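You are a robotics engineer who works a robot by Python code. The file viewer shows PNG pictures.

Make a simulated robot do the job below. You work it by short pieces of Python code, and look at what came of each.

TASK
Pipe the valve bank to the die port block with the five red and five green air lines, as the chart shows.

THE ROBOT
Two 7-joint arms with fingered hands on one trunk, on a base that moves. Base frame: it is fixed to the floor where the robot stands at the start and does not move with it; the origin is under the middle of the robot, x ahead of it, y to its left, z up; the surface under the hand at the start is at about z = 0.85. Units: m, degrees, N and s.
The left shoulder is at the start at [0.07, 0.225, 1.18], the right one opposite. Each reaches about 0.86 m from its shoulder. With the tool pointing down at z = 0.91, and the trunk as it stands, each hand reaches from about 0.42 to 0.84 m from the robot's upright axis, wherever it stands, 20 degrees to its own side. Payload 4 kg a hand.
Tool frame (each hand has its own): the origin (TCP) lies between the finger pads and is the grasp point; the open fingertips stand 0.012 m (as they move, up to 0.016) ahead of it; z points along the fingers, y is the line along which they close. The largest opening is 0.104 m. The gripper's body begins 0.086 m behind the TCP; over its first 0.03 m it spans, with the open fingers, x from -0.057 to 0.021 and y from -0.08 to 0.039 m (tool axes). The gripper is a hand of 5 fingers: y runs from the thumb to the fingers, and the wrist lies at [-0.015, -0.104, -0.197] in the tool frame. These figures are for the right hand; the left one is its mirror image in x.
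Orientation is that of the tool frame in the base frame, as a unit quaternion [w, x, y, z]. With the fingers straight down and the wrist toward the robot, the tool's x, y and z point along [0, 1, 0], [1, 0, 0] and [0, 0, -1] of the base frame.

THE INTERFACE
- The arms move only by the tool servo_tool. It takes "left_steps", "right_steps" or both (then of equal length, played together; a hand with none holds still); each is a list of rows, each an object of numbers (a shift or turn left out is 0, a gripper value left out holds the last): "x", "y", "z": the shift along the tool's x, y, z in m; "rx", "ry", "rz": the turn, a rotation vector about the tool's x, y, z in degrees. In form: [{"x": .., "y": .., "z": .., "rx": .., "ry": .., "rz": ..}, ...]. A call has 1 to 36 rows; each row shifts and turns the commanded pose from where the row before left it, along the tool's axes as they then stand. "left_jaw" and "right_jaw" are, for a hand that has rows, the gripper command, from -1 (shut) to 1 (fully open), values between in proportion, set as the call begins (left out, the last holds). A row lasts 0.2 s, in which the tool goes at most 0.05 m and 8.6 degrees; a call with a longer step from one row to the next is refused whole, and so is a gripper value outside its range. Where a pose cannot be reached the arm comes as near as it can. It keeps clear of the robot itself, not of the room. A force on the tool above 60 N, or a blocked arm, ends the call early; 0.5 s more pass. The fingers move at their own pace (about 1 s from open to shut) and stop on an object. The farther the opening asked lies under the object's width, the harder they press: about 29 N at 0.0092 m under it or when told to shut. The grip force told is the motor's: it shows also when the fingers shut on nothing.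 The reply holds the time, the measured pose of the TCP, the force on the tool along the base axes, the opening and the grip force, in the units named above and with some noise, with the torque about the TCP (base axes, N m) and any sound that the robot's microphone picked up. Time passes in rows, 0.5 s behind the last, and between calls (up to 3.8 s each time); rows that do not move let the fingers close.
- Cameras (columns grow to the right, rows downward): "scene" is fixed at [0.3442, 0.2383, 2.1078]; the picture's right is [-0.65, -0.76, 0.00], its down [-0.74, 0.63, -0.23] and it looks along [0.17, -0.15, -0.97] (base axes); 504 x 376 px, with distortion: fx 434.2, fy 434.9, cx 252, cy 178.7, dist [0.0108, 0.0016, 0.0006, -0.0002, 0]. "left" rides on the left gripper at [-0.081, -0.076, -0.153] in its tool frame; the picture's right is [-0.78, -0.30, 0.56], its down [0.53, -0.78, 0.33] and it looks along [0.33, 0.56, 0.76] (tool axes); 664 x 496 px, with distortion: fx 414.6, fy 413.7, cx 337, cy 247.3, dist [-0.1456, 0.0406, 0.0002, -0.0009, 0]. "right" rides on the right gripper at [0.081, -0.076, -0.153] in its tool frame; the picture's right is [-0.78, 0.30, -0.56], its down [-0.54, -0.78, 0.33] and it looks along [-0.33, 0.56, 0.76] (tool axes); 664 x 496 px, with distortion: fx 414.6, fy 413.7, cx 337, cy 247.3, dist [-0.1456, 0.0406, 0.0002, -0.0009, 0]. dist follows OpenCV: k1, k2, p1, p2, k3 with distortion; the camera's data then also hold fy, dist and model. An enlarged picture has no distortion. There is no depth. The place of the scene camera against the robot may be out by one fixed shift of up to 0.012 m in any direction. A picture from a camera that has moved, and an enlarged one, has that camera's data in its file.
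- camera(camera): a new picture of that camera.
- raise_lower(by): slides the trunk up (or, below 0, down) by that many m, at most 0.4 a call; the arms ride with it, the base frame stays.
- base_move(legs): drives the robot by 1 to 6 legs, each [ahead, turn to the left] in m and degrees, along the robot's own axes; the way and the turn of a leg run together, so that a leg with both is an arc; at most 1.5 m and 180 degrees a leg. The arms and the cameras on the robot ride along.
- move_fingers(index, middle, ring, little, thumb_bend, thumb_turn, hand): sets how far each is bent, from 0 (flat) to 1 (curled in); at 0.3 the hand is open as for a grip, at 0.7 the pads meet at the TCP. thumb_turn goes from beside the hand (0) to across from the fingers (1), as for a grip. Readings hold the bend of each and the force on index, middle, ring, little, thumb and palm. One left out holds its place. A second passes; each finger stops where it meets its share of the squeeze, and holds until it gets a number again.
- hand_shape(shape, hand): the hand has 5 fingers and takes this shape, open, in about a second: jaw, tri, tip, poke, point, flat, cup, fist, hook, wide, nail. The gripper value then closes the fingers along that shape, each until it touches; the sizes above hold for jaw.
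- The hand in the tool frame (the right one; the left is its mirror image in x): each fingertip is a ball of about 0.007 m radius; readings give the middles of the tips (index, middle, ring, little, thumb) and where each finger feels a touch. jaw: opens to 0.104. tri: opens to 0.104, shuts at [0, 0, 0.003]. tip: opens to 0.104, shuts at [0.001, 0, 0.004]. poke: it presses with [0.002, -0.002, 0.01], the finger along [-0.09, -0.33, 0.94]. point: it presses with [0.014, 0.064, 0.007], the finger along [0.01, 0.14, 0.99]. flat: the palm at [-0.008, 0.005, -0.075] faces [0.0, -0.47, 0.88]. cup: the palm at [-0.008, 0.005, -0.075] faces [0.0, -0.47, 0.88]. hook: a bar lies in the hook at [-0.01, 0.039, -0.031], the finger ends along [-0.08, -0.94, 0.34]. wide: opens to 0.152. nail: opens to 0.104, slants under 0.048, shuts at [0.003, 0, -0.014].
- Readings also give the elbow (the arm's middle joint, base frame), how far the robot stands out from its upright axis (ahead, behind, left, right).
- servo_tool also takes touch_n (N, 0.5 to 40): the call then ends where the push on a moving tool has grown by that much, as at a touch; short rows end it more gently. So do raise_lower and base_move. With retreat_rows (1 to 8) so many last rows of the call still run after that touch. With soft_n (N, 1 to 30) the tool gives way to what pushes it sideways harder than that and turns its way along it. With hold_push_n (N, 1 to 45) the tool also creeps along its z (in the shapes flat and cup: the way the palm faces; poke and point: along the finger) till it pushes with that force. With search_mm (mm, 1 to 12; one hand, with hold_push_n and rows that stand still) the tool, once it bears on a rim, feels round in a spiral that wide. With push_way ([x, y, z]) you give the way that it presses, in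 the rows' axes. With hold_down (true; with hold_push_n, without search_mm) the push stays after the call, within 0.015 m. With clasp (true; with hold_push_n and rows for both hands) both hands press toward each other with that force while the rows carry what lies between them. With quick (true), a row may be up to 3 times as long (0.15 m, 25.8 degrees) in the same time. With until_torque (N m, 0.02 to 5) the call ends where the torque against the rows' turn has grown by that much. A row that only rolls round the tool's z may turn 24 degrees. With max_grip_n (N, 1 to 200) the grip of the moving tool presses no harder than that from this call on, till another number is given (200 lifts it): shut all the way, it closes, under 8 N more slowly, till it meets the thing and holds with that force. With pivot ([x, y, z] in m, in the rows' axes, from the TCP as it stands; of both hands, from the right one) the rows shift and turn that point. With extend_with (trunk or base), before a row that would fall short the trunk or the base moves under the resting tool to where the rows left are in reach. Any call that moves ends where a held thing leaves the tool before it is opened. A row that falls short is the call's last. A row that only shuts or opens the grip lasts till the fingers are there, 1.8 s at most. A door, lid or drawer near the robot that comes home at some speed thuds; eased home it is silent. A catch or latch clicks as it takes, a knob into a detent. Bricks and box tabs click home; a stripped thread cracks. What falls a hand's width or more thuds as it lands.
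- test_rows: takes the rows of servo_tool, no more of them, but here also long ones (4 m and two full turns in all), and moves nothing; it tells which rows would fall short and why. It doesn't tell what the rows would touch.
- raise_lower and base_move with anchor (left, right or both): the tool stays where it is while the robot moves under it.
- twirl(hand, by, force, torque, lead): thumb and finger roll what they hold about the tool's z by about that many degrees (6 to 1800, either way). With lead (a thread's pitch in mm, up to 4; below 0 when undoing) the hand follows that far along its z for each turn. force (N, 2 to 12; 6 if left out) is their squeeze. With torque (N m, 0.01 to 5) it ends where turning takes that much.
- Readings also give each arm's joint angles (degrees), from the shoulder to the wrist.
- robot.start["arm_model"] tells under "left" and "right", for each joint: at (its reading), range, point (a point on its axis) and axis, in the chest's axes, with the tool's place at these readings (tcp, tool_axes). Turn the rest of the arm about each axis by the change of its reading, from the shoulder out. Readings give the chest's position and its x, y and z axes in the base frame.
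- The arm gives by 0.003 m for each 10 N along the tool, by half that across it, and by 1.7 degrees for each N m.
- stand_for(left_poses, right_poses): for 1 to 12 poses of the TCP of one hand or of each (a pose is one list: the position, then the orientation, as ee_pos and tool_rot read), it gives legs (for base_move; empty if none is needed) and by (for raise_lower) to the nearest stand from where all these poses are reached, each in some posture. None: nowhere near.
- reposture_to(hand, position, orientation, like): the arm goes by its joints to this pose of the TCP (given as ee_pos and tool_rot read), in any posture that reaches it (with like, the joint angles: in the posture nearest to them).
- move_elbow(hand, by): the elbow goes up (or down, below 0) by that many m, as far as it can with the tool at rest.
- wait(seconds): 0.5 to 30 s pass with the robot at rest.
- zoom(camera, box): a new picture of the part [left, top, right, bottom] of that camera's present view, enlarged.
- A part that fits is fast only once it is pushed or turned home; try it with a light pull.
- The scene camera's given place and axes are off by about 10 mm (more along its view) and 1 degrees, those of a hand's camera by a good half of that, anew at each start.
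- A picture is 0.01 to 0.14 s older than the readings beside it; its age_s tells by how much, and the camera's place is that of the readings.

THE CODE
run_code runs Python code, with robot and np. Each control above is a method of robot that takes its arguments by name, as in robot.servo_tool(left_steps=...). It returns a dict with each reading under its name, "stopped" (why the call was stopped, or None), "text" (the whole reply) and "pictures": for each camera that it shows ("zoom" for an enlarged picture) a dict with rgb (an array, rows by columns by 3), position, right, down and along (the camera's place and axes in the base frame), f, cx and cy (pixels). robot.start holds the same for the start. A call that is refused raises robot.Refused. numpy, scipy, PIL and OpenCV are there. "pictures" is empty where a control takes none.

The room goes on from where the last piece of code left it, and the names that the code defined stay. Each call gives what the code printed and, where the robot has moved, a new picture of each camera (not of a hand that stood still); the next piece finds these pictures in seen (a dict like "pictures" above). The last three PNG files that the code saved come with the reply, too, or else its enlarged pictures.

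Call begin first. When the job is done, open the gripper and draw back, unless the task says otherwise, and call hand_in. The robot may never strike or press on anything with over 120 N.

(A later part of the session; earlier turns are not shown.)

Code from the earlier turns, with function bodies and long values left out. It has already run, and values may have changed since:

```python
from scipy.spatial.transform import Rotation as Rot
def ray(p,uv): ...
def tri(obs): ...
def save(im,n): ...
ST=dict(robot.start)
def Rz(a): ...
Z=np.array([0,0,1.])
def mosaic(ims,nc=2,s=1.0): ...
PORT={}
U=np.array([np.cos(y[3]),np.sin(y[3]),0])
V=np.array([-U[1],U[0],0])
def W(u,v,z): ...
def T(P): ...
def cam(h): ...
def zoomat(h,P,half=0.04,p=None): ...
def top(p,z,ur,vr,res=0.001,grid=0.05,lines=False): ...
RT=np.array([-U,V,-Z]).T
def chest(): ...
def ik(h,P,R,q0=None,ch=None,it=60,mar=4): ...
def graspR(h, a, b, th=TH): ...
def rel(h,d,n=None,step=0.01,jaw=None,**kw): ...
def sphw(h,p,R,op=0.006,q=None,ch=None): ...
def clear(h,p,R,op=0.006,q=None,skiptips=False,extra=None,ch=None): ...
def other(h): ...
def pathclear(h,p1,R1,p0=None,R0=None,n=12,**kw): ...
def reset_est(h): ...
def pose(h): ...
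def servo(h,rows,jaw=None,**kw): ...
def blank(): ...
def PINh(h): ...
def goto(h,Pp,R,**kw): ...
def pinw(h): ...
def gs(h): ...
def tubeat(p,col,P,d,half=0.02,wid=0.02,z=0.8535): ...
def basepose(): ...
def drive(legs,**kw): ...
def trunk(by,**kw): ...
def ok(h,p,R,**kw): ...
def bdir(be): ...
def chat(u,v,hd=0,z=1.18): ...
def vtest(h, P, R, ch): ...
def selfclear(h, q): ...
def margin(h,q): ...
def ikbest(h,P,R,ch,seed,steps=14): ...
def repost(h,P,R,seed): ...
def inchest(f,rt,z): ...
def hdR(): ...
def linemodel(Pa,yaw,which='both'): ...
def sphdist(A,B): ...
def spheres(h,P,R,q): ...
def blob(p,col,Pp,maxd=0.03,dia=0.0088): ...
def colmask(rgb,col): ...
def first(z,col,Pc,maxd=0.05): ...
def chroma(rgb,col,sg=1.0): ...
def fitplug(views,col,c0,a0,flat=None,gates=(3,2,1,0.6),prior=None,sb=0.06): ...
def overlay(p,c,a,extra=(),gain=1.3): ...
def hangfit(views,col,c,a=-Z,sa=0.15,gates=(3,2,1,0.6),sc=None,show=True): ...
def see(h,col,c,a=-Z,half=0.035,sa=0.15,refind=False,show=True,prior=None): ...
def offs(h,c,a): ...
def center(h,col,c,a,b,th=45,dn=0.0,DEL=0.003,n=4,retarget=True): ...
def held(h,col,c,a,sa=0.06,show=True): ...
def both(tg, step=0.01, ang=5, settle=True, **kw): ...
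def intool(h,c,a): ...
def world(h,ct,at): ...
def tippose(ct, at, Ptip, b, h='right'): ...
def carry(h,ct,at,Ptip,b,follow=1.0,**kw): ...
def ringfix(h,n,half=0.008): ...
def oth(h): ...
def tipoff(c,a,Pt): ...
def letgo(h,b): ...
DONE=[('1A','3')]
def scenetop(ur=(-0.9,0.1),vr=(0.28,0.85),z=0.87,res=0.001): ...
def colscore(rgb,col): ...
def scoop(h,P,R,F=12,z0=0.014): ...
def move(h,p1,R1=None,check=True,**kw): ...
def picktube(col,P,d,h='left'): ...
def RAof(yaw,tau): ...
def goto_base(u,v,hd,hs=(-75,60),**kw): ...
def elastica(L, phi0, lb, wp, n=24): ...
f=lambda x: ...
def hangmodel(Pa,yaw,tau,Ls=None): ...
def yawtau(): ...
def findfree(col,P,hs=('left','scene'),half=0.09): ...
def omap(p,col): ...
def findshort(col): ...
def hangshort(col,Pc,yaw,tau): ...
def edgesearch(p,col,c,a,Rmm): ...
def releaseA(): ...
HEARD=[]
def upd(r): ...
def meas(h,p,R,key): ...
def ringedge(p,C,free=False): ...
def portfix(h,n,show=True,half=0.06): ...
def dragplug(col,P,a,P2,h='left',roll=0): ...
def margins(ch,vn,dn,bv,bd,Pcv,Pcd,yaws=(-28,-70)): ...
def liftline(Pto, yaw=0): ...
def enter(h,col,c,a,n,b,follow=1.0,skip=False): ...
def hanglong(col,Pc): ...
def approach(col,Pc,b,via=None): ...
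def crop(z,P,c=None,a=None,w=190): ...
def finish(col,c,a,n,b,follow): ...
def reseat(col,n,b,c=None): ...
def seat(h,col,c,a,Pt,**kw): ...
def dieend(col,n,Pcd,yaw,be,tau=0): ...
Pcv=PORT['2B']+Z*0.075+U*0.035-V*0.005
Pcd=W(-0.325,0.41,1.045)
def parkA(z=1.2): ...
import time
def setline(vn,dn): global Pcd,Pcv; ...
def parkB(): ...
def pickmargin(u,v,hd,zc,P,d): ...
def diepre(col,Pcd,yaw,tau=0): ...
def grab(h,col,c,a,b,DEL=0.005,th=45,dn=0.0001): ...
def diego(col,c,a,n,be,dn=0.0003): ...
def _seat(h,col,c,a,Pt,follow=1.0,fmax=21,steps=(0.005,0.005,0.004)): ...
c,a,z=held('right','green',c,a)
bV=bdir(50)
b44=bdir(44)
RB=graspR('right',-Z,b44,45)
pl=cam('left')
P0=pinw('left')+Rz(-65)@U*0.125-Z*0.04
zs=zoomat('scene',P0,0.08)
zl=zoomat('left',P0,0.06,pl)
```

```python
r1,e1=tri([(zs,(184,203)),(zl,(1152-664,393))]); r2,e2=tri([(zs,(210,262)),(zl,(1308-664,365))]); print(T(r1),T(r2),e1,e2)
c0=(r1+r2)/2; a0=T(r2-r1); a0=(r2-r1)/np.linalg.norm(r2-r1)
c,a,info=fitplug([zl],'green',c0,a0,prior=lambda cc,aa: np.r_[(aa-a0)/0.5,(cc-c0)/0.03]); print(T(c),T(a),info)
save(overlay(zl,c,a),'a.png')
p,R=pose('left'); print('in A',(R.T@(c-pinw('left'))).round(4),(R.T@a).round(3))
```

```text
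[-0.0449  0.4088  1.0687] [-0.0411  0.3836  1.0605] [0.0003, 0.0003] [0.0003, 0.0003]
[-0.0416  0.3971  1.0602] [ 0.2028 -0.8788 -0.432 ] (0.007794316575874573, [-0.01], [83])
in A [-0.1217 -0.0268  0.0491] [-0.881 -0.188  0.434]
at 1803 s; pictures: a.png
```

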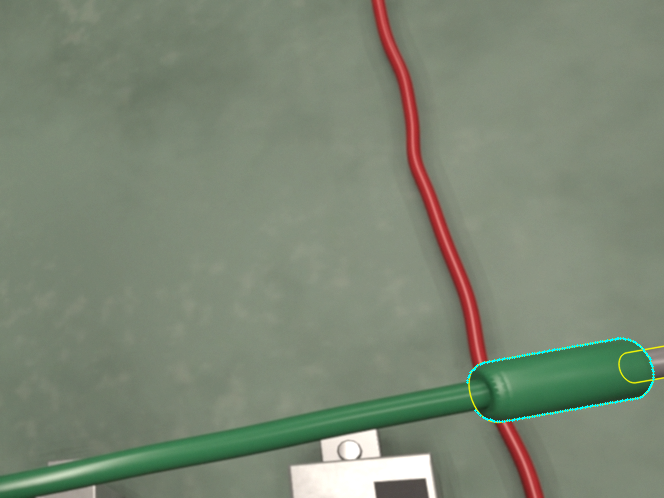

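```python
p,R=pose('left'); cA=R.T@(c-pinw('left')); aA=R.T@a
def archpts(vn,dn,top=1.09):
    t=np.linspace(0,np.pi,25); A=PORT[vn]+Z*0.028; B=PORT[dn]+Z*0.028
    return np.array([(A+B)/2+(A-B)/2*np.cos(x)*1.1+Z*(top-0.918)*np.sin(x) for x in t])
AR=np.vstack([archpts(*k) for k in (('1A','3'),('1B','1'),('2A','5'),('2B','2'),('3A','4'),('3B','8'),('4A','6'))])
def frameA(aw,phi):
    n=np.cross(aA,[0,1.,0]); n/=np.linalg.norm(n); Mt=np.array([aA,n,np.cross(aA,n)]).T
    e=Rz(phi)@U; e=e-aw*(aw@e); e/=np.linalg.norm(e); return np.array([aw,e,np.cross(aw,e)]).T@Mt.T
ch=chest(); qL=np.array(ST['left_joint angles']); res=[]
Pc=W(-0.01,0.41,0.98)
t0=time.time()
for tilt,az in [(0,0)]+[(t,z_) for t in (20,35) for z_ in (-130,-90,-50,-10)]:
    aw=-Z*np.cos(np.radians(tilt))+(Rz(az)@U)*np.sin(np.radians(tilt))
    for phi in range(0,360,20):
        RA=frameA(aw,phi); pa=Pc-RA@cA-RA@PINh('left')
        q=ik('left',pa,RA,qL,ch,mar=3)
        if q is None: continue
        Cw,r,N=sphw('left',pa,RA,q=q); ex=np.c_[Cw,r]
        dar=(np.linalg.norm(Cw[:,None]-AR[None],axis=2)-r[:,None]).min(); clA=clear('left',pa,RA,q=q)[0]
        for be in (15,30,44,60):
            RB_=graspR('right',aw,bdir(be),45); pb=Pc-aw*0.006-RB_@PINh('right')
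            qb=ik('right',pb,RB_,np.array(ST['right_joint angles']),ch,mar=3)
            if qb is None: continue
            cl=clear('right',pb,RB_,op=0.02,q=qb,extra=ex)
            res.append((round(min(cl[0],clA),3),tilt,az,phi,be,round(margin('left',q)),round(margin('right',qb)),round(dar,3),cl[1:],T(RA[:,0]).round(2).tolist(),T(RA[:,2]).round(2).tolist()))
res.sort(key=lambda x:-x[0]); print(time.time()-t0,len(res))
for r_ in res[:30]: print(r_)
```

```text
5.418358325958252 264
(0.04, 0, 0, 180, 15, 27, 55, np.float64(-0.005), ('thumb', 'extra'), [0.44, 0.17, 0.88], [0.9, -0.08, -0.43])
(0.04, 20, -50, 180, 15, 19, 58, np.float64(-0.007), ('thumb', 'extra'), [0.24, 0.42, 0.88], [0.97, -0.14, -0.2])
(0.04, 20, -10, 160, 44, 13, 38, np.float64(-0.003), ('palm', 'extra'), [0.15, 0.06, 0.99], [0.91, -0.41, -0.11])
(0.04, 20, -10, 180, 15, 39, 53, np.float64(-0.004), ('thumb', 'extra'), [0.12, 0.23, 0.97], [0.99, -0.09, -0.1])
(0.04, 35, -50, 180, 15, 24, 52, np.float64(-0.031), ('thumb', 'extra'), [0.09, 0.61, 0.79], [0.99, -0.11, -0.02])
(0.04, 35, -10, 180, 15, 41, 48, np.float64(-0.039), ('thumb', 'extra'), [-0.13, 0.29, 0.95], [0.99, -0.06, 0.16])
(0.039, 0, 0, 180, 30, 27, 51, np.float64(-0.005), ('palm', 'extra'), [0.44, 0.17, 0.88], [0.9, -0.08, -0.43])
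(0.039, 0, 0, 180, 44, 27, 43, np.float64(-0.005), ('cam', 'extra'), [0.44, 0.17, 0.88], [0.9, -0.08, -0.43])
(0.039, 0, 0, 200, 15, 18, 55, np.float64(0.041), ('palm', 'extra'), [0.36, 0.31, 0.88], [0.87, 0.23, -0.43])
(0.039, 20, -130, 200, 15, 29, 44, np.float64(0.03), ('palm', 'extra'), [0.54, 0.51, 0.67], [0.75, 0.06, -0.65])
(0.039, 20, -90, 200, 15, 34, 58, np.float64(0.001), ('palm', 'extra'), [0.36, 0.59, 0.72], [0.88, 0.05, -0.48])
(0.039, 20, -50, 180, 30, 19, 52, np.float64(-0.007), ('palm', 'extra'), [0.24, 0.42, 0.88], [0.97, -0.14, -0.2])
(0.039, 20, -50, 200, 15, 45, 58, np.float64(-0.004), ('palm', 'extra'), [0.16, 0.55, 0.82], [0.95, 0.15, -0.28])
(0.039, 20, -10, 160, 30, 13, 44, np.float64(-0.003), ('palm', 'extra'), [0.15, 0.06, 0.99], [0.91, -0.41, -0.11])
(0.039, 20, -10, 160, 60, 13, 37, np.float64(-0.003), ('palm', 'extra'), [0.15, 0.06, 0.99], [0.91, -0.41, -0.11])
(0.039, 20, -10, 180, 30, 39, 44, np.float64(-0.004), ('palm', 'extra'), [0.12, 0.23, 0.97], [0.99, -0.09, -0.1])
(0.039, 20, -10, 200, 15, 52, 53, np.float64(0.0), ('palm', 'extra'), [0.04, 0.37, 0.93], [0.96, 0.24, -0.13])
(0.039, 35, -90, 200, 15, 17, 49, np.float64(-0.01), ('palm', 'extra'), [0.38, 0.74, 0.56], [0.88, -0.1, -0.46])
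(0.039, 35, -90, 200, 30, 17, 54, np.float64(-0.01), ('cam', 'extra'), [0.38, 0.74, 0.56], [0.88, -0.1, -0.46])
(0.039, 35, -50, 180, 30, 24, 55, np.float64(-0.031), ('palm', 'extra'), [0.09, 0.61, 0.79], [0.99, -0.11, -0.02])
(0.039, 35, -50, 200, 15, 46, 52, np.float64(-0.033), ('palm', 'extra'), [0.02, 0.71, 0.7], [0.98, 0.14, -0.16])
(0.039, 35, -10, 180, 30, 41, 40, np.float64(-0.039), ('palm', 'extra'), [-0.13, 0.29, 0.95], [0.99, -0.06, 0.16])
(0.039, 35, -10, 200, 15, 40, 48, np.float64(-0.024), ('palm', 'extra'), [-0.22, 0.44, 0.87], [0.95, 0.29, 0.09])
(0.038, 20, -90, 200, 30, 34, 58, np.float64(0.001), ('cam', 'extra'), [0.36, 0.59, 0.72], [0.88, 0.05, -0.48])
(0.038, 20, -50, 180, 44, 19, 44, np.float64(-0.007), ('cam', 'extra'), [0.24, 0.42, 0.88], [0.97, -0.14, -0.2])
(0.038, 20, -10, 180, 44, 39, 38, np.float64(-0.004), ('cam', 'extra'), [0.12, 0.23, 0.97], [0.99, -0.09, -0.1])
(0.038, 35, -90, 220, 15, 36, 49, np.float64(0.009), ('cam', 'extra'), [0.27, 0.82, 0.5], [0.79, 0.11, -0.61])
(0.038, 35, -50, 180, 44, 24, 45, np.float64(-0.031), ('cam', 'extra'), [0.09, 0.61, 0.79], [0.99, -0.11, -0.02])
(0.037, 0, 0, 200, 30, 18, 51, np.float64(0.041), ('cam', 'extra'), [0.36, 0.31, 0.88], [0.87, 0.23, -0.43])
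(0.037, 20, -130, 200, 30, 29, 60, np.float64(0.03), ('cam', 'extra'), [0.54, 0.51, 0.67], [0.75, 0.06, -0.65])
at 1803 s; pictures: none, as the robot has not moved
```

```python
tt=np.linspace(0,1,41)[:,None]
def herm(p0,d0,p1,d1,L):
    best=(1e9,None,None)
    if np.linalg.norm(p1-p0)>L*0.97: return best
    for ratio in (0.5,0.75,1,1.4,2):
        lo,hi=0.0,0.5
        for _ in range(12):
            m=(lo+hi)/2; B=(1-tt)**3*p0+3*(1-tt)**2*tt*(p0+d0*m*ratio)+3*(1-tt)*tt**2*(p1+d1*m)+tt**3*p1
            s=np.linalg.norm(np.diff(B,axis=0),axis=1)
            if s.sum()>L: hi=m
            else: lo=m
        d=np.diff(B,axis=0)/s[:,None]; an=np.arccos(np.clip((d[1:]*d[:-1]).sum(1),-1,1)); ds=(s[1:]+s[:-1])/2; E=(an**2/ds).sum()
        if E<best[0]: best=(E,(an/ds).max(),B)
    return best
V0=PORT['4B']+Z*0.028
print('now',herm(V0,Z,pinw('left'),pose('left')[1][:,0],0.267)[:2],'final arch',herm(V0,Z,PORT['10']+Z*0.028,Z,0.387)[:2])
qR=np.array(ST['right_joint angles']); rng=np.random.default_rng(0); res=[]; t0=time.time(); n=0
while time.time()-t0<50:
    n+=1
    tilt=rng.uniform(0,50); az=rng.uniform(-150,60); phi=rng.uniform(150,330)
    Pc=W(rng.uniform(-0.06,0.14),rng.uniform(0.36,0.62),rng.uniform(0.94,1.02))
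    aw=-Z*np.cos(np.radians(tilt))+(Rz(az)@U)*np.sin(np.radians(tilt))
    RA=frameA(aw,phi); PA=Pc-RA@cA
    if np.linalg.norm(PA-V0)>0.235: continue
    pa=PA-RA@PINh('left'); Cw,r,N=sphw('left',pa,RA)
    if (np.linalg.norm(Cw[:,None]-AR[None],axis=2)-r[:,None]).min()<0.005: continue
    E,k,_=herm(V0,Z,PA,RA[:,0],0.267)
    if E>45: continue
    q=ik('left',pa,RA,qL,ch,mar=3)
    if q is None or margin('left',q)<12: continue
    Cw,r,N=sphw('left',pa,RA,q=q); ex=np.c_[Cw,r]
    dar=(np.linalg.norm(Cw[:,None]-AR[None],axis=2)-r[:,None]).min(); clA=clear('left',pa,RA,q=q)[0]
    if dar<0.005 or clA<0.02: continue
    for be in (-30,-15,0,15,30,44):
        RB_=graspR('right',aw,bdir(be),45); pb=Pc-aw*0.006-RB_@PINh('right')
        if clear('right',pb,RB_,op=0.02,extra=ex)[0]<0.015: continue
        qb=ik('right',pb,RB_,qR,ch,mar=3)
        if qb is None or margin('right',qb)<12: continue
        cl=clear('right',pb,RB_,op=0.02,q=qb,extra=ex)
        res.append((round(min(cl[0],clA,dar),3),round(E),round(tilt),round(az),round(phi),be,T(Pc).round(3).tolist(),round(margin('left',q)),round(margin('right',qb)),round(float(dar),3),cl[0],T(RA[:,2]).round(2).tolist()))
res.sort(key=lambda x:-(min(x[0],0.03)*1000-x[1]*0.5+min(x[7],x[8],30)*0.3)); print(n,len(res))
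for r_ in res[:20]: print(r_)
```

```text
now (np.float64(23.672905226895523), np.float64(20.034174990596227)) final arch (np.float64(41.26061686484486), np.float64(23.706514441838884))
13338 317
(0.032, 16, 37, -53, 264, -15, [-0.004, 0.364, 0.942], 45, 36, 0.048, 0.0317, [0.48, 0.57, -0.66])
(0.037, 18, 49, -83, 244, 0, [-0.046, 0.36, 1.016], 33, 30, 0.039, 0.0368, [0.68, 0.13, -0.72])
(0.031, 18, 49, -83, 244, 15, [-0.046, 0.36, 1.016], 33, 35, 0.039, 0.0312, [0.68, 0.13, -0.72])
(0.032, 19, 44, -78, 252, 0, [-0.034, 0.374, 1.007], 54, 33, 0.046, 0.0315, [0.59, 0.28, -0.76])
(0.039, 21, 38, -33, 246, -15, [0.006, 0.368, 0.955], 47, 42, 0.051, 0.0391, [0.69, 0.62, -0.36])
(0.033, 21, 38, -33, 246, 0, [0.006, 0.368, 0.955], 47, 54, 0.051, 0.0325, [0.69, 0.62, -0.36])
(0.035, 21, 47, -19, 261, -15, [0.035, 0.414, 0.962], 46, 36, 0.037, 0.0354, [0.58, 0.75, -0.31])
(0.029, 19, 43, -19, 247, 0, [0.082, 0.416, 0.96], 39, 51, 0.045, 0.0294, [0.66, 0.72, -0.23])
(0.035, 21, 44, -4, 249, -15, [0.061, 0.438, 0.959], 39, 43, 0.056, 0.0353, [0.55, 0.82, -0.12])
(0.039, 21, 36, -37, 239, -15, [-0.014, 0.37, 0.956], 47, 42, 0.04, 0.0392, [0.75, 0.56, -0.35])
(0.036, 21, 36, -37, 239, 0, [-0.014, 0.37, 0.956], 47, 54, 0.04, 0.0357, [0.75, 0.56, -0.35])
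(0.027, 15, 42, -56, 261, 0, [0.035, 0.365, 0.957], 45, 38, 0.05, 0.0269, [0.58, 0.49, -0.65])
(0.039, 19, 43, -19, 247, -15, [0.082, 0.416, 0.96], 39, 26, 0.045, 0.0387, [0.66, 0.72, -0.23])
(np.float64(0.033), 22, 41, -24, 244, -15, [0.029, 0.421, 0.966], 48, 32, 0.033, 0.0394, [0.7, 0.67, -0.26])
(np.float64(0.033), 22, 41, -24, 244, 0, [0.029, 0.421, 0.966], 48, 47, 0.033, 0.0326, [0.7, 0.67, -0.26])
(np.float64(0.034), 22, 49, -23, 263, -15, [0.037, 0.397, 0.948], 45, 34, 0.034, 0.0363, [0.6, 0.72, -0.35])
(0.039, 21, 38, -33, 246, -30, [0.006, 0.368, 0.955], 47, 28, 0.051, 0.0394, [0.69, 0.62, -0.36])
(np.float64(0.04), 21, 36, -37, 239, -30, [-0.014, 0.37, 0.956], 47, 28, 0.04, 0.04, [0.75, 0.56, -0.35])
(0.03, 23, 39, -89, 247, 0, [-0.018, 0.378, 0.979], 44, 38, 0.052, 0.0302, [0.51, 0.31, -0.8])
(0.028, 19, 36, -46, 270, -15, [-0.003, 0.392, 0.971], 44, 34, 0.041, 0.0283, [0.43, 0.63, -0.65])
at 1803 s; pictures: none, as the robot has not moved
```

```python
tilt,az,phi=38,-33,246; Pc=W(0.006,0.375,0.962)
aw=-Z*np.cos(np.radians(tilt))+(Rz(az)@U)*np.sin(np.radians(tilt)); RA=frameA(aw,phi); PA=Pc-RA@cA
p0,R0=pinw('left'),pose('left')[1]; rv=Rot.from_matrix(R0.T@RA).as_rotvec(); print(np.degrees(np.linalg.norm(rv)),T(PA))
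for t in (0.25,0.5,0.75,1):
    P_=p0+(PA-p0)*t; R_=R0@Rot.from_rotvec(rv*t).as_matrix(); Cw,r,N=sphw('left',P_-R_@PINh('left'),R_)
    print(t,round(np.linalg.norm(P_-V0),3),round(herm(V0,Z,P_,R_[:,0],0.267)[0]),(np.linalg.norm(Cw[:,None]-AR[None],axis=2)-r[:,None]).min().round(3),T(P_+R_@cA).round(3))
print(pathclear('left',PA-RA@PINh('left'),RA))
goto('left',PA,RA,step=0.008,ang=3); upd(robot.wait(seconds=1)); gs('left')
p,R=pose('left'); c=pinw('left')+R@cA; a=R@aA
c,a,z=see('left','green',c,a,sa=0.3,half=0.05); save(overlay(z,c,a),'a.png'); print('in A',(R.T@(c-pinw('left'))).round(4),(R.T@a).round(3))
```

```text
71.415779001557 [-0.0573  0.4278  1.0676]
0.25 0.211 21 0.036 [-0.036  0.387  1.027]
0.5 0.215 19 0.035 [-0.026  0.38   0.999]
0.75 0.222 17 0.04 [-0.012  0.377  0.977]
1 0.231 21 0.049 [0.006 0.375 0.962]
(0.1397, 'cam', 'table', 1.0)
left t 1809.4 w 0.0002 F 20.2 f [-0.2, 0.2, -0.3] touch []
see [0.0032 0.3773 0.9651] [ 0.484 -0.313 -0.817] med 0.01 [0.0] [10]
in A [-0.1166 -0.0253  0.0465] [-0.869 -0.23   0.437]
at 1809 s; pictures: scene, left, a.png
```

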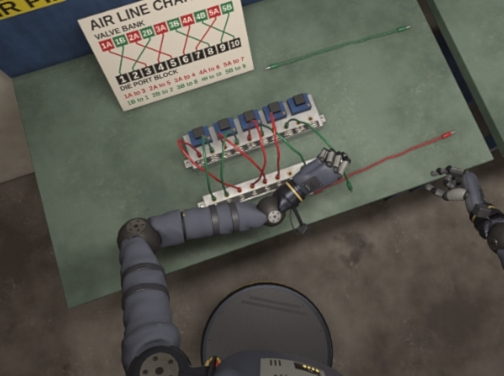

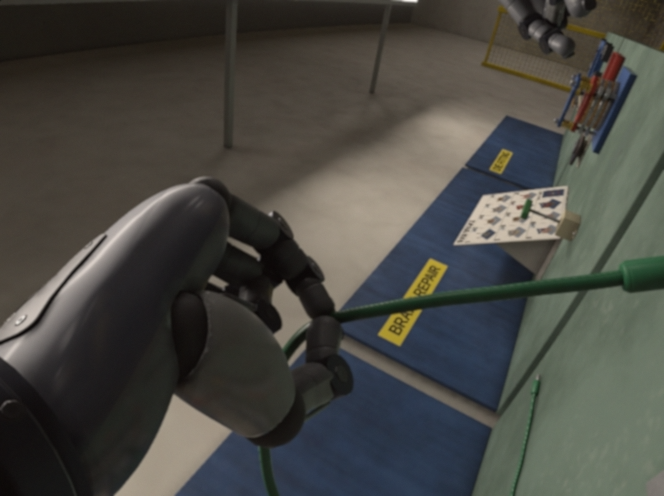

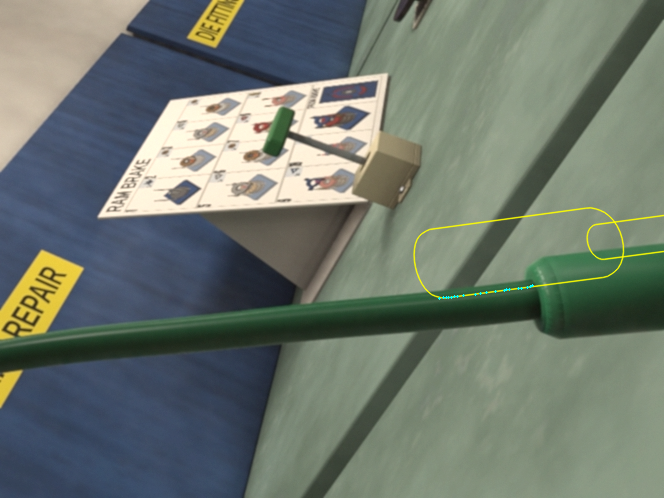

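```python
zl=z; zs=zoomat('scene',c,0.06); save(overlay(zs,c,a),'a.png')
```

```text
at 1809 s; pictures: a.png
```

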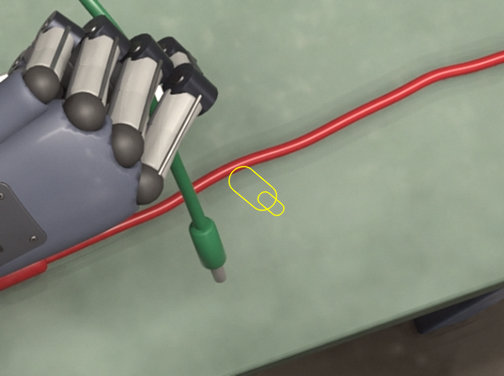

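```python
r1,e1=tri([(zs,(202,229)),(zl,(538,297))]); print(T(r1),e1)
v=ray(zs,(220,277))[0]; o=zs['position']; ts=np.linspace(1.0,1.4,4000); Ps=o+ts[:,None]*v; dd=np.linalg.norm(Ps-r1,axis=1); m=Ps[:,2]<r1[2]; tip=Ps[m][np.argmin(abs(dd[m]-0.044))]
a=(tip-r1)/np.linalg.norm(tip-r1); c=r1+a*0.014; print(T(c),T(a))
c,a,info=fitplug([zl,zs],'green',c,a,prior=lambda cc,aa,c0=c,a0=a: np.r_[(aa-a0)/0.2,(cc-c0)/0.005]); print(T(c),T(a),info)
save(mosaic([overlay(zl,c,a),overlay(zs,c,a)],2,0.7),'a.png')
for be in (-15,0,15,30,44):
    RB_=graspR('right',a,bdir(be),45); pb=c-a*0.006-RB_@PINh('right'); qb,m=ikbest('right',pb,RB_,chest(),qR,steps=6)
    print(be,round(m),None if qb is None else (qb.round(0),clear('right',pb,RB_,op=0.02,q=qb,extra=other('right'))))
print(qR)
```

```text
[-0.0262  0.3679  0.9677] [0.0011, 0.0011]
[-0.0229  0.3616  0.9556] [ 0.2408 -0.4485 -0.8607]
[-0.0218  0.3622  0.953 ] [ 0.2228 -0.4393 -0.8703] (0.07899958011287132, [-0.0, -0.01], [67, 59])
-15 43 (array([ 75.,  23., -94.,  50., 121., -72.,  -5.]), (0.0502, 'cam', 'extra'))
0 53 (array([ 74.,  32., -90.,  68., 107., -62.,  15.]), (0.0462, 'cam', 'extra'))
15 59 (array([ 70.,  38., -85.,  82.,  87., -56.,  39.]), (0.0372, 'cam', 'extra'))
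30 50 (array([ 60.,  39., -73.,  94.,  60., -63.,  63.]), (0.023, 'cam', 'extra'))
44 42 (array([ 54.,  38., -69., 102.,  40., -72.,  82.]), (0.0096, 'cam', 'extra'))
[ 65.1  71.4 -86.4  96.5  86.  -15.3  51.4]
at 1809 s; pictures: a.png
```

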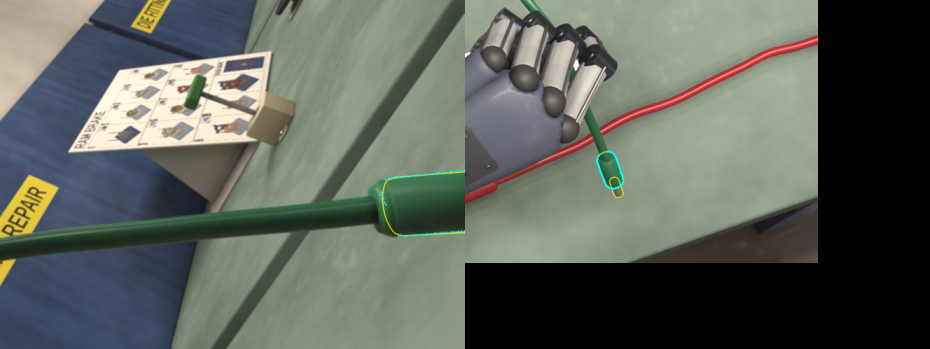

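```python
b10=bdir(10); RB_=graspR('right',a,b10,45); bp=b10-a*(a@b10); bp/=np.linalg.norm(bp)
P1=c+bp*0.07
print(pathclear('right',P1+bp*0.06-RB_@PINh('right'),RB_))
goto('right',P1+bp*0.06,RB_,step=0.015,jaw=-0.55); goto('right',P1,RB_,step=0.012); upd(robot.wait(seconds=0.5))
c,a,z=see('right','green',c,a,sa=0.3,half=0.05); save(overlay(z,c,a),'a.png')
```

```text
(0.1224, 'itip', 'table', 1.0)
see [-0.0223  0.3617  0.9535] [ 0.192 -0.472 -0.86 ] med 0.01 [0.0] [63]
at 1813 s; pictures: scene, right, a.png
```

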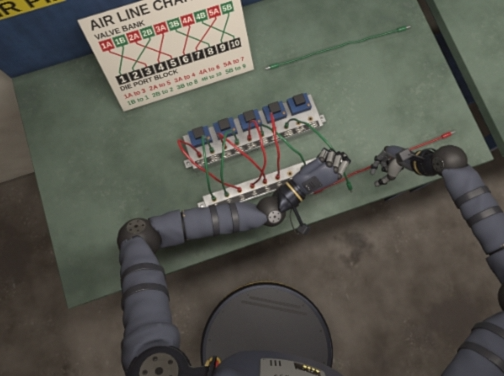

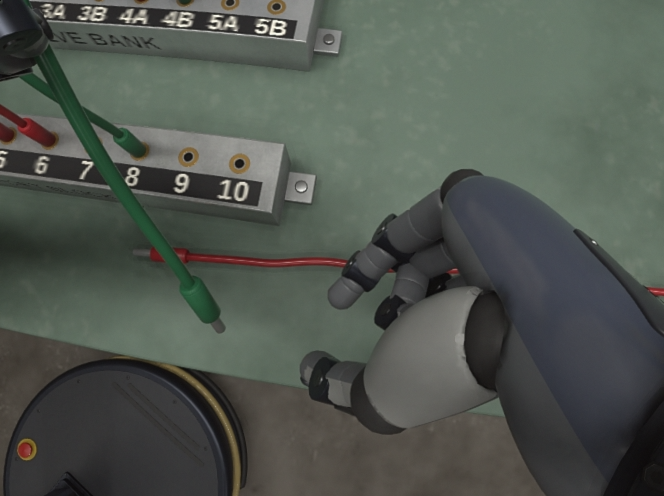

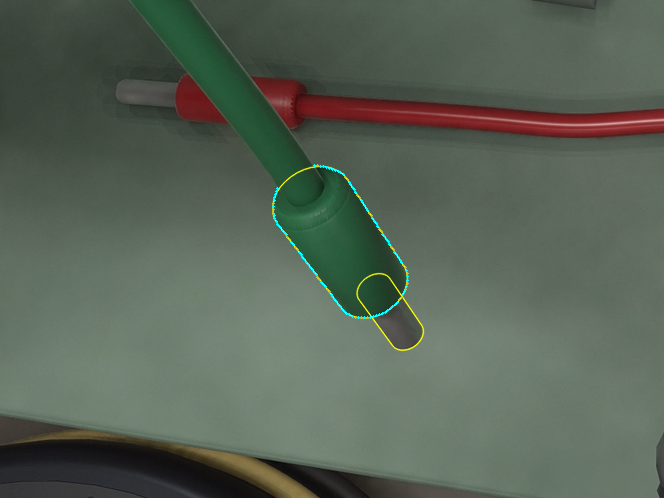

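```python
c,a,z=grab('right','green',c,a,b10,DEL=0.0065,dn=0.0003); gs('right'); gs('left')
```

```text
see [-0.0214  0.362   0.9542] [ 0.196 -0.47  -0.86 ] med 0.03 [0.0] [58]
offs [ 0.81 -0.53  9.05] (0.04045152615731838, [-0.0], [41])
offs [0.8  0.11 6.15] (0.04120861803617057, [-0.01], [45])
offs [-0.17  0.85  6.42] (0.042293330983924224, [-0.01], [45])
offs [-0.48 -0.74  6.87] (0.04422898686819506, [-0.0], [44])
held t 1820.2 w 0.0089 F 5.9 offs [-0.17  1.05  4.92] th 45.3 a [ 0.196 -0.478 -0.856] 0.06 [30] [[0.0012, 0.0104, 0.0035], [0.0, -0.0106, 0.0031]]
right t 1820.2 w 0.0089 F 5.9 f [-0.7, -0.3, 0.8] touch [[0.0014, 0.0053, 0.0037], [0.0001, -0.0042, 0.0027]]
left t 1820.2 w 0.0002 F 20.1 f [-0.5, -0.3, -0.1] touch []
at 1820 s; pictures: scene, right, a.png
```

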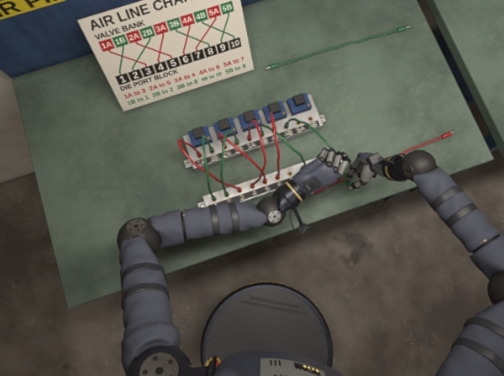

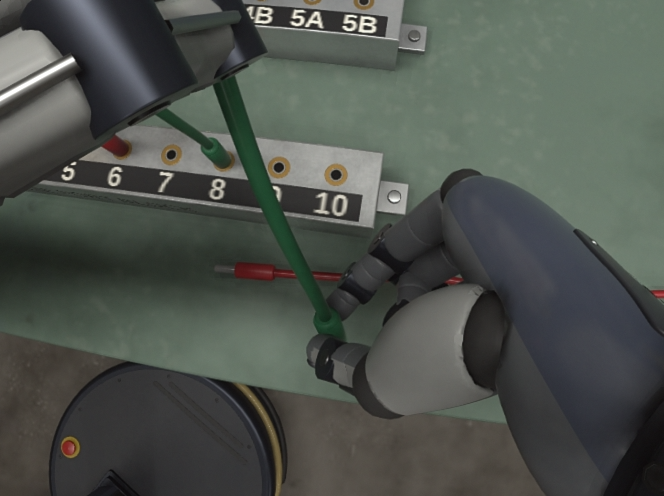

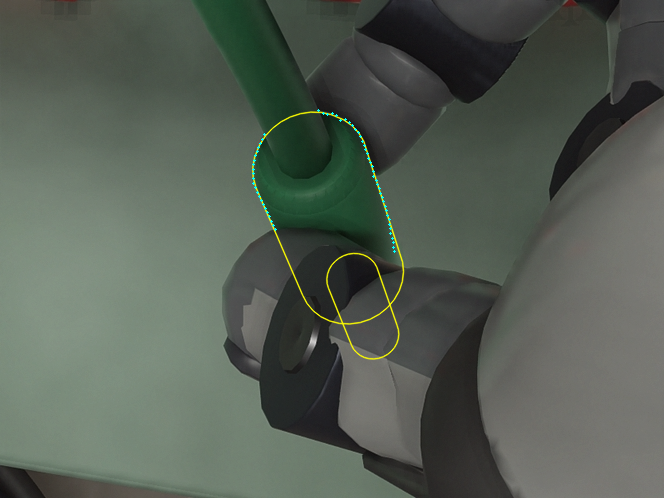

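```python
servo('left',[{}]*3,jaw=-0.25); zA=pose('left')[1][:,2]
rel('left',-zA*0.06,step=0.012); rel('left',-zA*0.03+Z*0.07-U*0.04,step=0.02)
goto('left',W(-0.24,0.42,1.23),RAof(-45,0),step=0.02,ang=5)
c,a,z=held('right','green',c,a); ct,at=intool('right',c,a); bD=bdir(50)
carry('right',ct,at,PORT['10']+bD*0.03+Z*0.04,bD,follow=0,step=0.015,ang=5)
c,a,z=held('right','green',*world('right',ct,at)); save(overlay(z,c,a),'b.png')
```

```text
held t 1828.4 w 0.0089 F 5.9 offs [-0.38  0.77  4.22] th 45.0 a [ 0.192 -0.475 -0.859] 0.06 [30] [[0.0012, 0.0104, 0.0035], [0.0, -0.0106, 0.0031]]
held t 1831.0 w 0.0089 F 5.9 offs [-0.66  0.75  4.54] th 50.9 a [ 0.067 -0.073 -0.995] 0.03 [30] [[0.0012, 0.0104, 0.0035], [0.0, -0.0106, 0.0031]]
at 1831 s; pictures: scene, right, left, b.png
```

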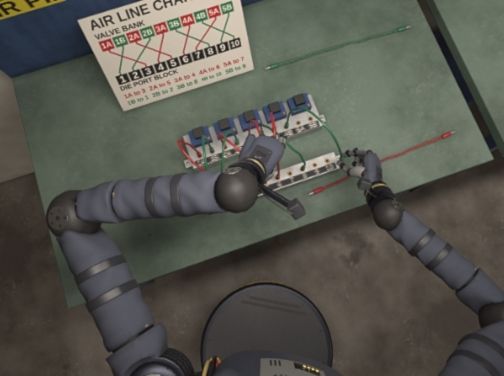

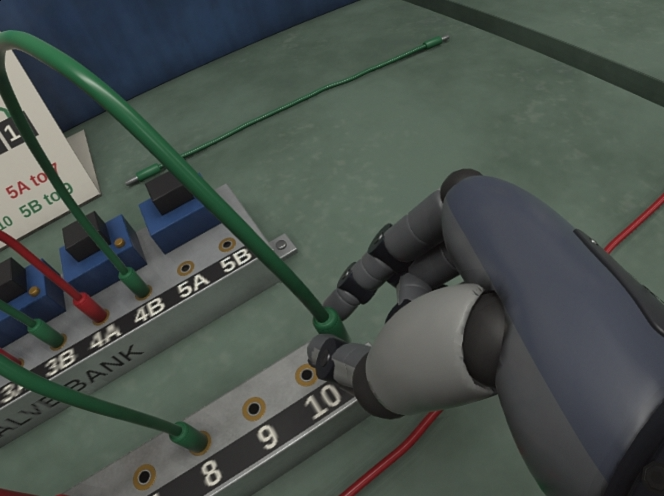

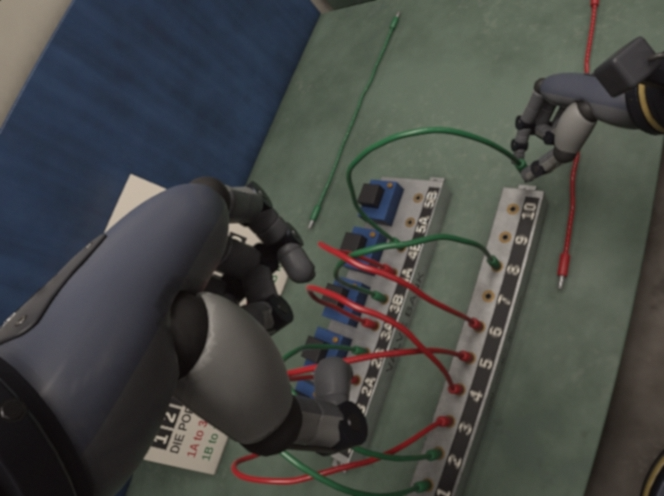

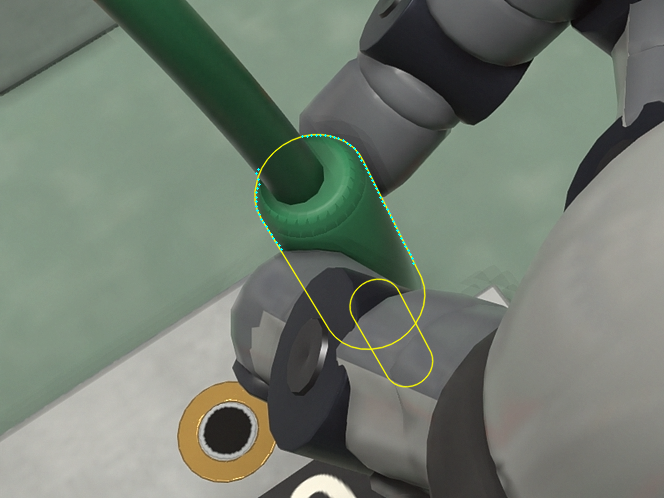

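```python
servo('right',[{}]*3,jaw=-1,max_grip_n=9); c,a,z=held('right','green',c,a)
finish('green',c,a,'10',bD,0)
rel('right',bD*0.06+Z*0.05,step=0.02); DONE.append('10'); print(HEARD[-3:])
```

```text
held t 1835.5 w 0.0083 F 9.3 offs [-0.2   0.84  4.37] th 56.2 a [ 0.126 -0.142 -0.982] 0.03 [32] [[0.0012, 0.0104, 0.0035], [0.0, -0.0106, 0.0031]]
held t 1837.2 w 0.0078 F 8.6 offs [-0.07  0.96  4.28] th 57.3 a [ 0.018 -0.016 -1.   ] 0.03 [34] [[0.0012, 0.0104, 0.0035], [0.0007, -0.0103, 0.0026]]
rings [('9', 360, [0.8, -1.0])]
 aim [-0.3  0.7  4.1] ring True th 56.7 [0.  1.  4.4]
 aim [-0.9 -0.8  2.7] ring True th 56.5 [0.1 1.  4.4]
 aim [0.2 0.4 2.9] ring True th 56.7 [0.1 1.  4.5]
touch
tip-port [-0.6 -0.2 -5. ] [-0.  0. -1.] [-0.4, -0.4, 0.5]
  >> heard: snap
push [(4.4, 0.6), (7.0, 2.1), (9.9, 1.3), (11.4, 0.5), (13.5, 1.4), (11.0, 1.4), (12.5, 1.4)] snap True pinch z 0.9057
pull [(3.6, 1.9), (1.5, 1.3), (-1.2, 0.7)] pinch z 0.9075
last push 7.2
[(1651.9, 'snap'), (1779.8, 'snap'), (1849.7, 'snap')]
at 1862 s; pictures: scene, right, a.png
```

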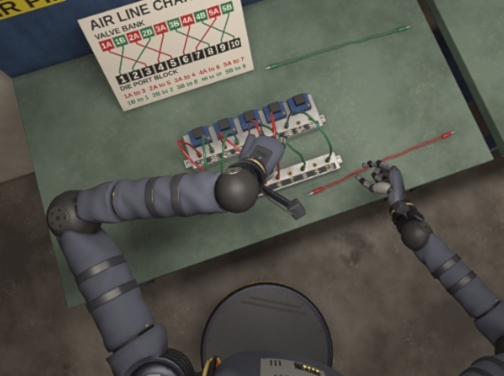

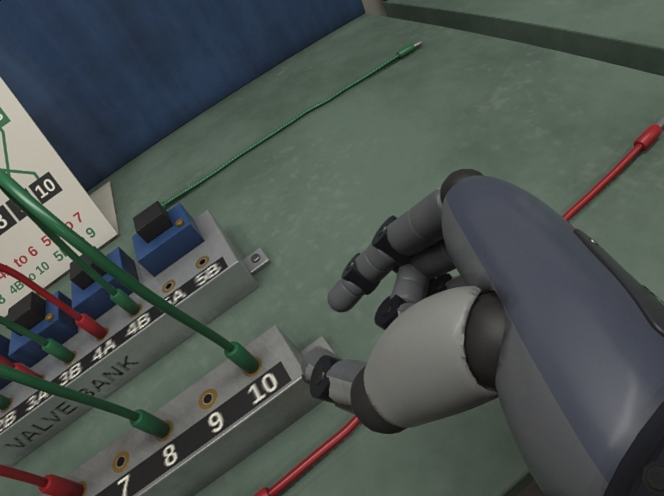

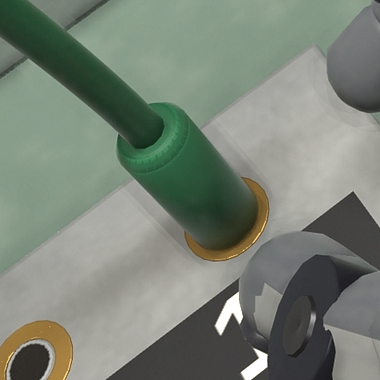

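```python
def picktube(col,P,d,h='left'):
    sg=-1 if h=='left' else 1
    Rg=graspR(h,sg*np.array(d),Z,90); goto(h,P+Z*0.07-np.array(d)*0.025*(-sg),Rg,jaw=-0.6)
    pl=cam(h); z=zoomat(h,P,0.06,pl); P,d=tubeat(z,col,P,d)
    Rg=graspR(h,sg*d,Z,90)
    cl=clear(h,P+Z*0.004-Rg@PINh(h),Rg,skiptips=True,op=0.012); print('clear',cl)
    scoop(h,P,Rg,F=12)
    rel(h,Z*0.025,step=0.008); rel(h,Z*0.06,step=0.015); gs(h)
    return P,d,Rg
parkB(); parkA(1.25)
goto_base(0.06,-0.13,-33)
P1=W(0.205,0.418,0.8535); d1=(U+0.05*V)/np.hypot(1,0.05)
u,v,hd=basepose(); print(pickmargin(u,v,hd,1.31,P1,d1),T(pinw('left')),T(pinw('right')))
goto('left',W(0.18,0.40,1.02),RT,jaw=-0.6); print(T(np.array(ST['left_elbow'])))
pl=cam('left'); save(top(pl,0.855,(0.05,0.45),(0.3,0.55),0.0005,0.05),'a.png')
```

```text
[[-0.25, 0.0], [0.0, -45.16], [0.6, 0.0], [0.0, 42.0]]
base [  0.071  -0.125 -33.137] 
[37, 31] [0.1907 0.3898 1.2497] [0.5934 0.1315 1.1731]
[-0.141   0.3675  1.2223]
at 1878 s; pictures: scene, right, left, a.png
```

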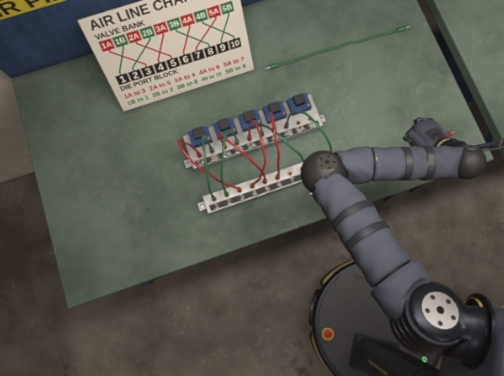

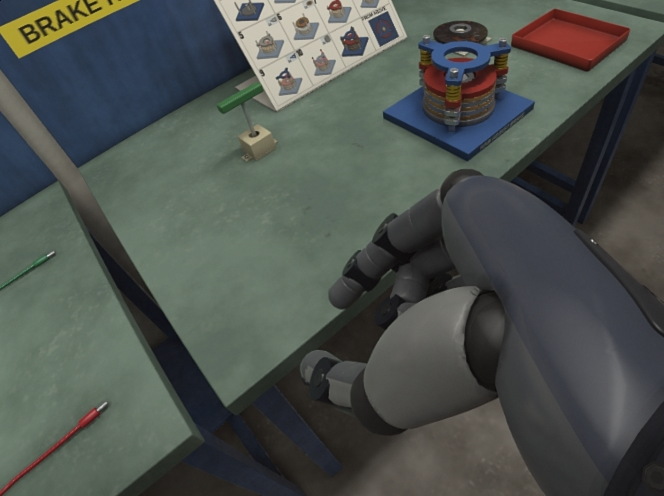

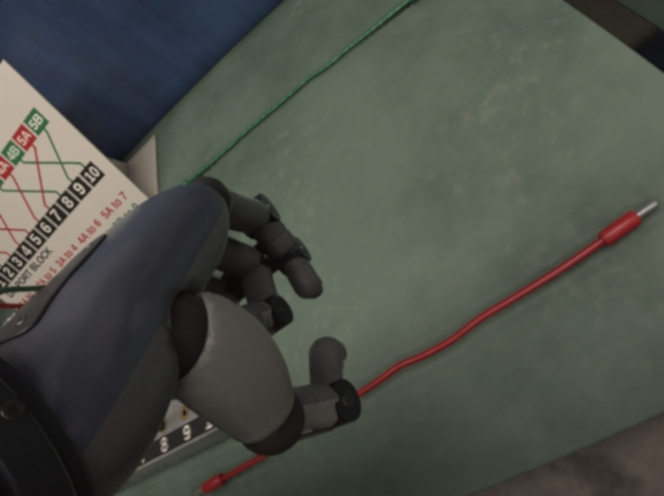

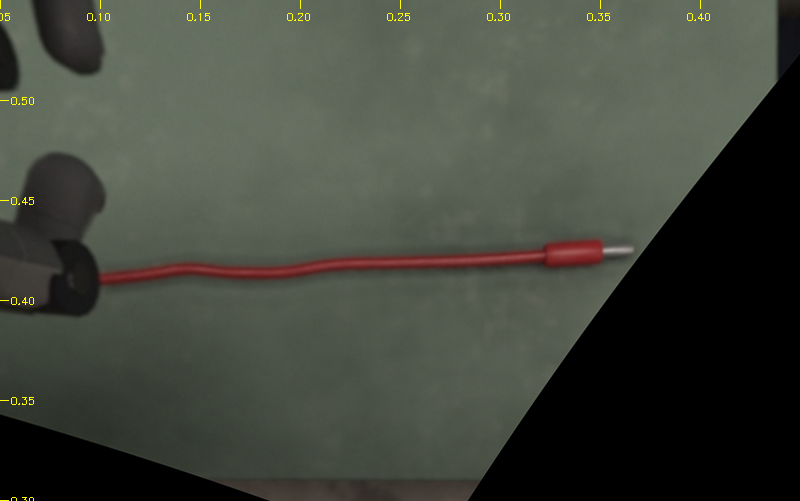

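```python
P,d,Rg=picktube('red',W(0.207,0.417,0.8535),d1); print(T(np.array(ST['left_elbow'])))
```

```text
tube [0.207  0.4166] [0.99  0.139] width 0.0068
clear (-0.0022, 'index', 'table')
touch
down [[0.2059, 0.4368, 0.8579], [0.2093, 0.3999, 0.8586]] [0.3, -0.3, 1.3] [[-0.0061, 0.0129, -0.0073], None, None, None, None]
left t 1886.5 w 0.0 F 12.2 f [0.8, 1.0, 3.1] touch [[-0.0062, 0.0079, -0.0057]]
left t 1889.1 w 0.0 F 11.8 f [0.1, -0.3, 0.7] touch []
[-0.1018  0.3592  1.1751]
at 1889 s; pictures: scene, left, 2787_zoom.png
```

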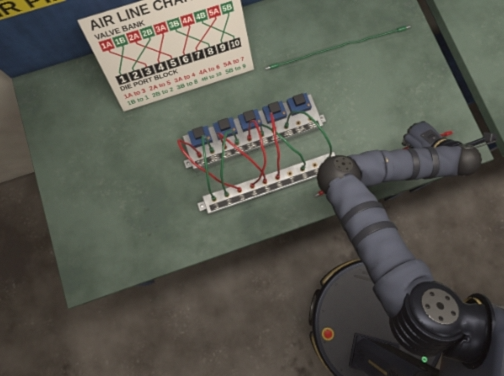

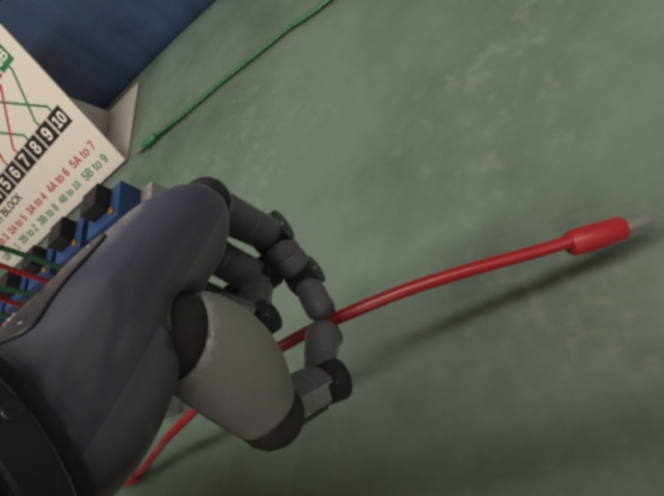

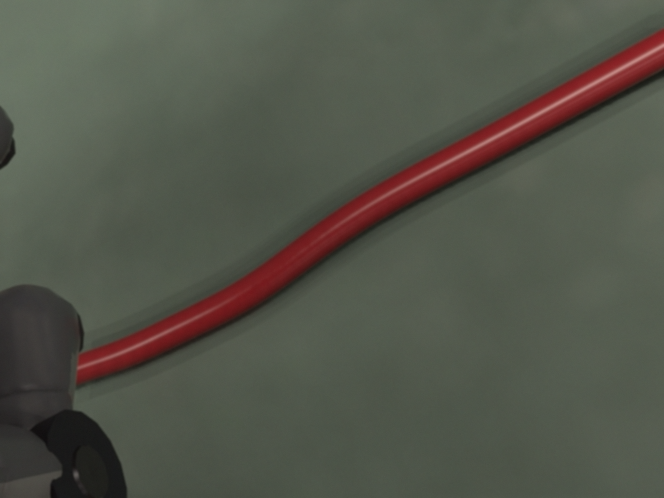

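```python
goto('left',W(0.22,0.41,1.05),Rg,step=0.015)
goto('left',W(0.22,0.41,1.19),RAof(-15,5),step=0.02)
goto('left',W(0.21,0.41,1.30),RAof(-30,10),step=0.02)
goto('left',W(0.19,0.41,1.42),RAof(-38,45),step=0.015,ang=4); gs('left')
setline('5A','7')
for u in (-0.44,-0.40,-0.36):
    for hd in (-27,-31):
        print(u,hd,margins(chat(u,-0.07,hd,1.31),'5A','7',50,90,Pcv+U*0.01,Pcd,(-36,-95)))
blank()
```

```text
left t 1900.6 w 0.0 F 11.8 f [0.4, -0.6, 0.0] touch []
-0.44 -27 [ 35  43  30  27  24 -99 -99  36]
-0.44 -31 [ 27  36  33  26  23  18 -99  44]
-0.4 -27 [ 33  42  28  24  18  22 -99  44]
-0.4 -31 [26 35 31 22 18 31 11 51]
-0.36 -27 [31 40 27 20 13 33 23 51]
-0.36 -31 [24 33 30 17 13 40 32 58]
at 1901 s; pictures: scene, left
```

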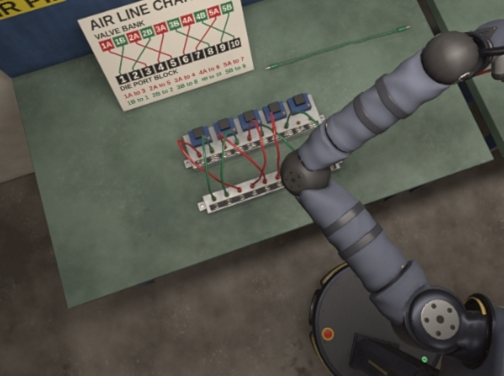

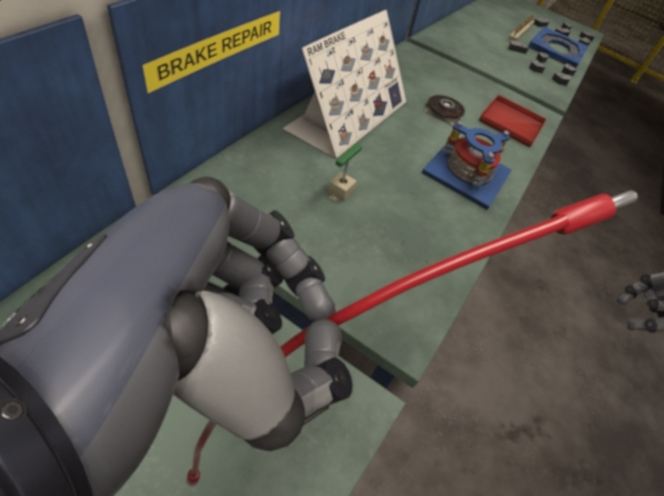

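```python
servo('left',[{}]*3,jaw=-1,max_grip_n=16); gs('left')
goto_base(-0.385,-0.07,-30)
print(T(pinw('left')),T(pinw('right')),yawtau(),margins(chest(),'5A','7',50,90,Pcv,Pcd,(-36,-85)),ST['left_joint angles'])
upd(robot.wait(seconds=3)); blank()
```

```text
left t 1902.6 w 0.0 F 15.8 f [-0.1, -0.2, -0.3] touch []
[[0.0, -41.81], [-0.6, 0.0], [0.0, 45.0], [0.24, 0.0]]
base [ -0.387  -0.071 -30.445] 
[-0.2915  0.4671  1.421 ] [0.1223 0.2088 1.1746] (np.float64(-35.22491716273535), np.float64(44.8714312878648)) [26 35 30 22 17 35 25 57] [86.7, 54.7, -39.8, 101.2, 97.7, -81.2, 60.0]
at 1922 s; pictures: scene, right, left
```

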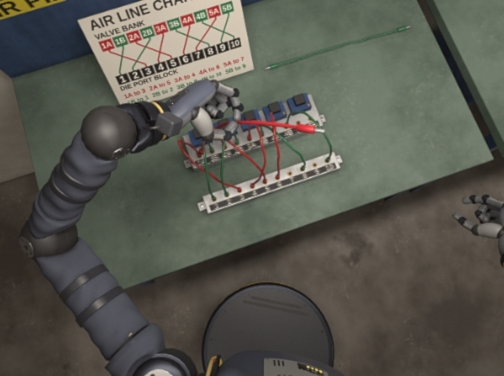

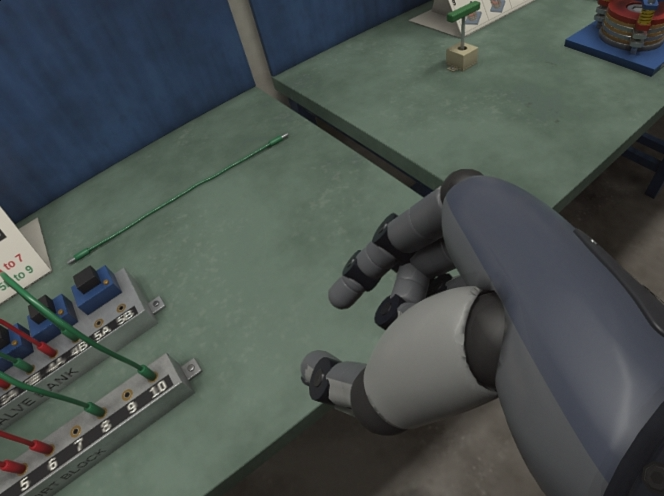

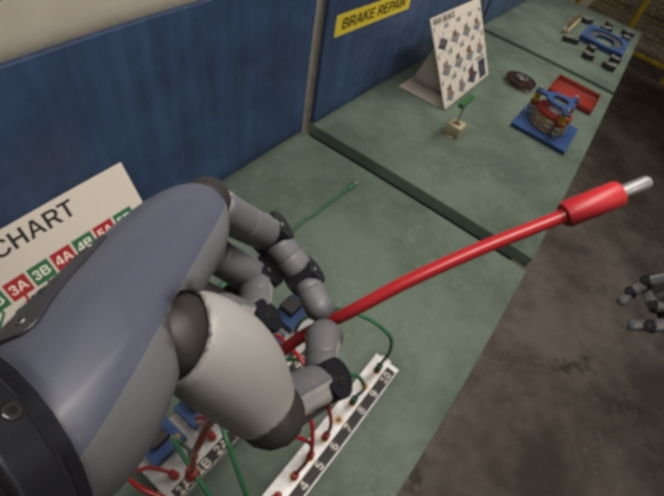

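```python
print(T(np.array(ST['left_elbow'])))
upd(robot.move_elbow(hand='left',by=0.12)); reset_est('left'); print(T(np.array(ST['left_elbow'])),ST['left_joint angles'])
hanglong('red',Pcv+U*0.01+Z*0.005)
print(T(np.array(ST['left_elbow'])))
bV=bdir(44)
c,a,z=approach('red',Pcv+U*0.01,bV,via=Z*0.02+bV*0.04+U*0.08)
```

```text
[-0.671   0.4147  1.3103]
[-0.7306  0.3468  1.4277] [138.3, 62.7, -109.6, 101.4, 124.7, -54.0, 48.8]
long off [-0.076  0.055 -0.273]
[-0.4118  0.3991  1.3712]
see [-0.028   0.5925  0.9756] [-0.164  0.134 -0.977] med 0.03 [-0.0] [58]
at 1942 s; pictures: scene, right, left, a.png
```

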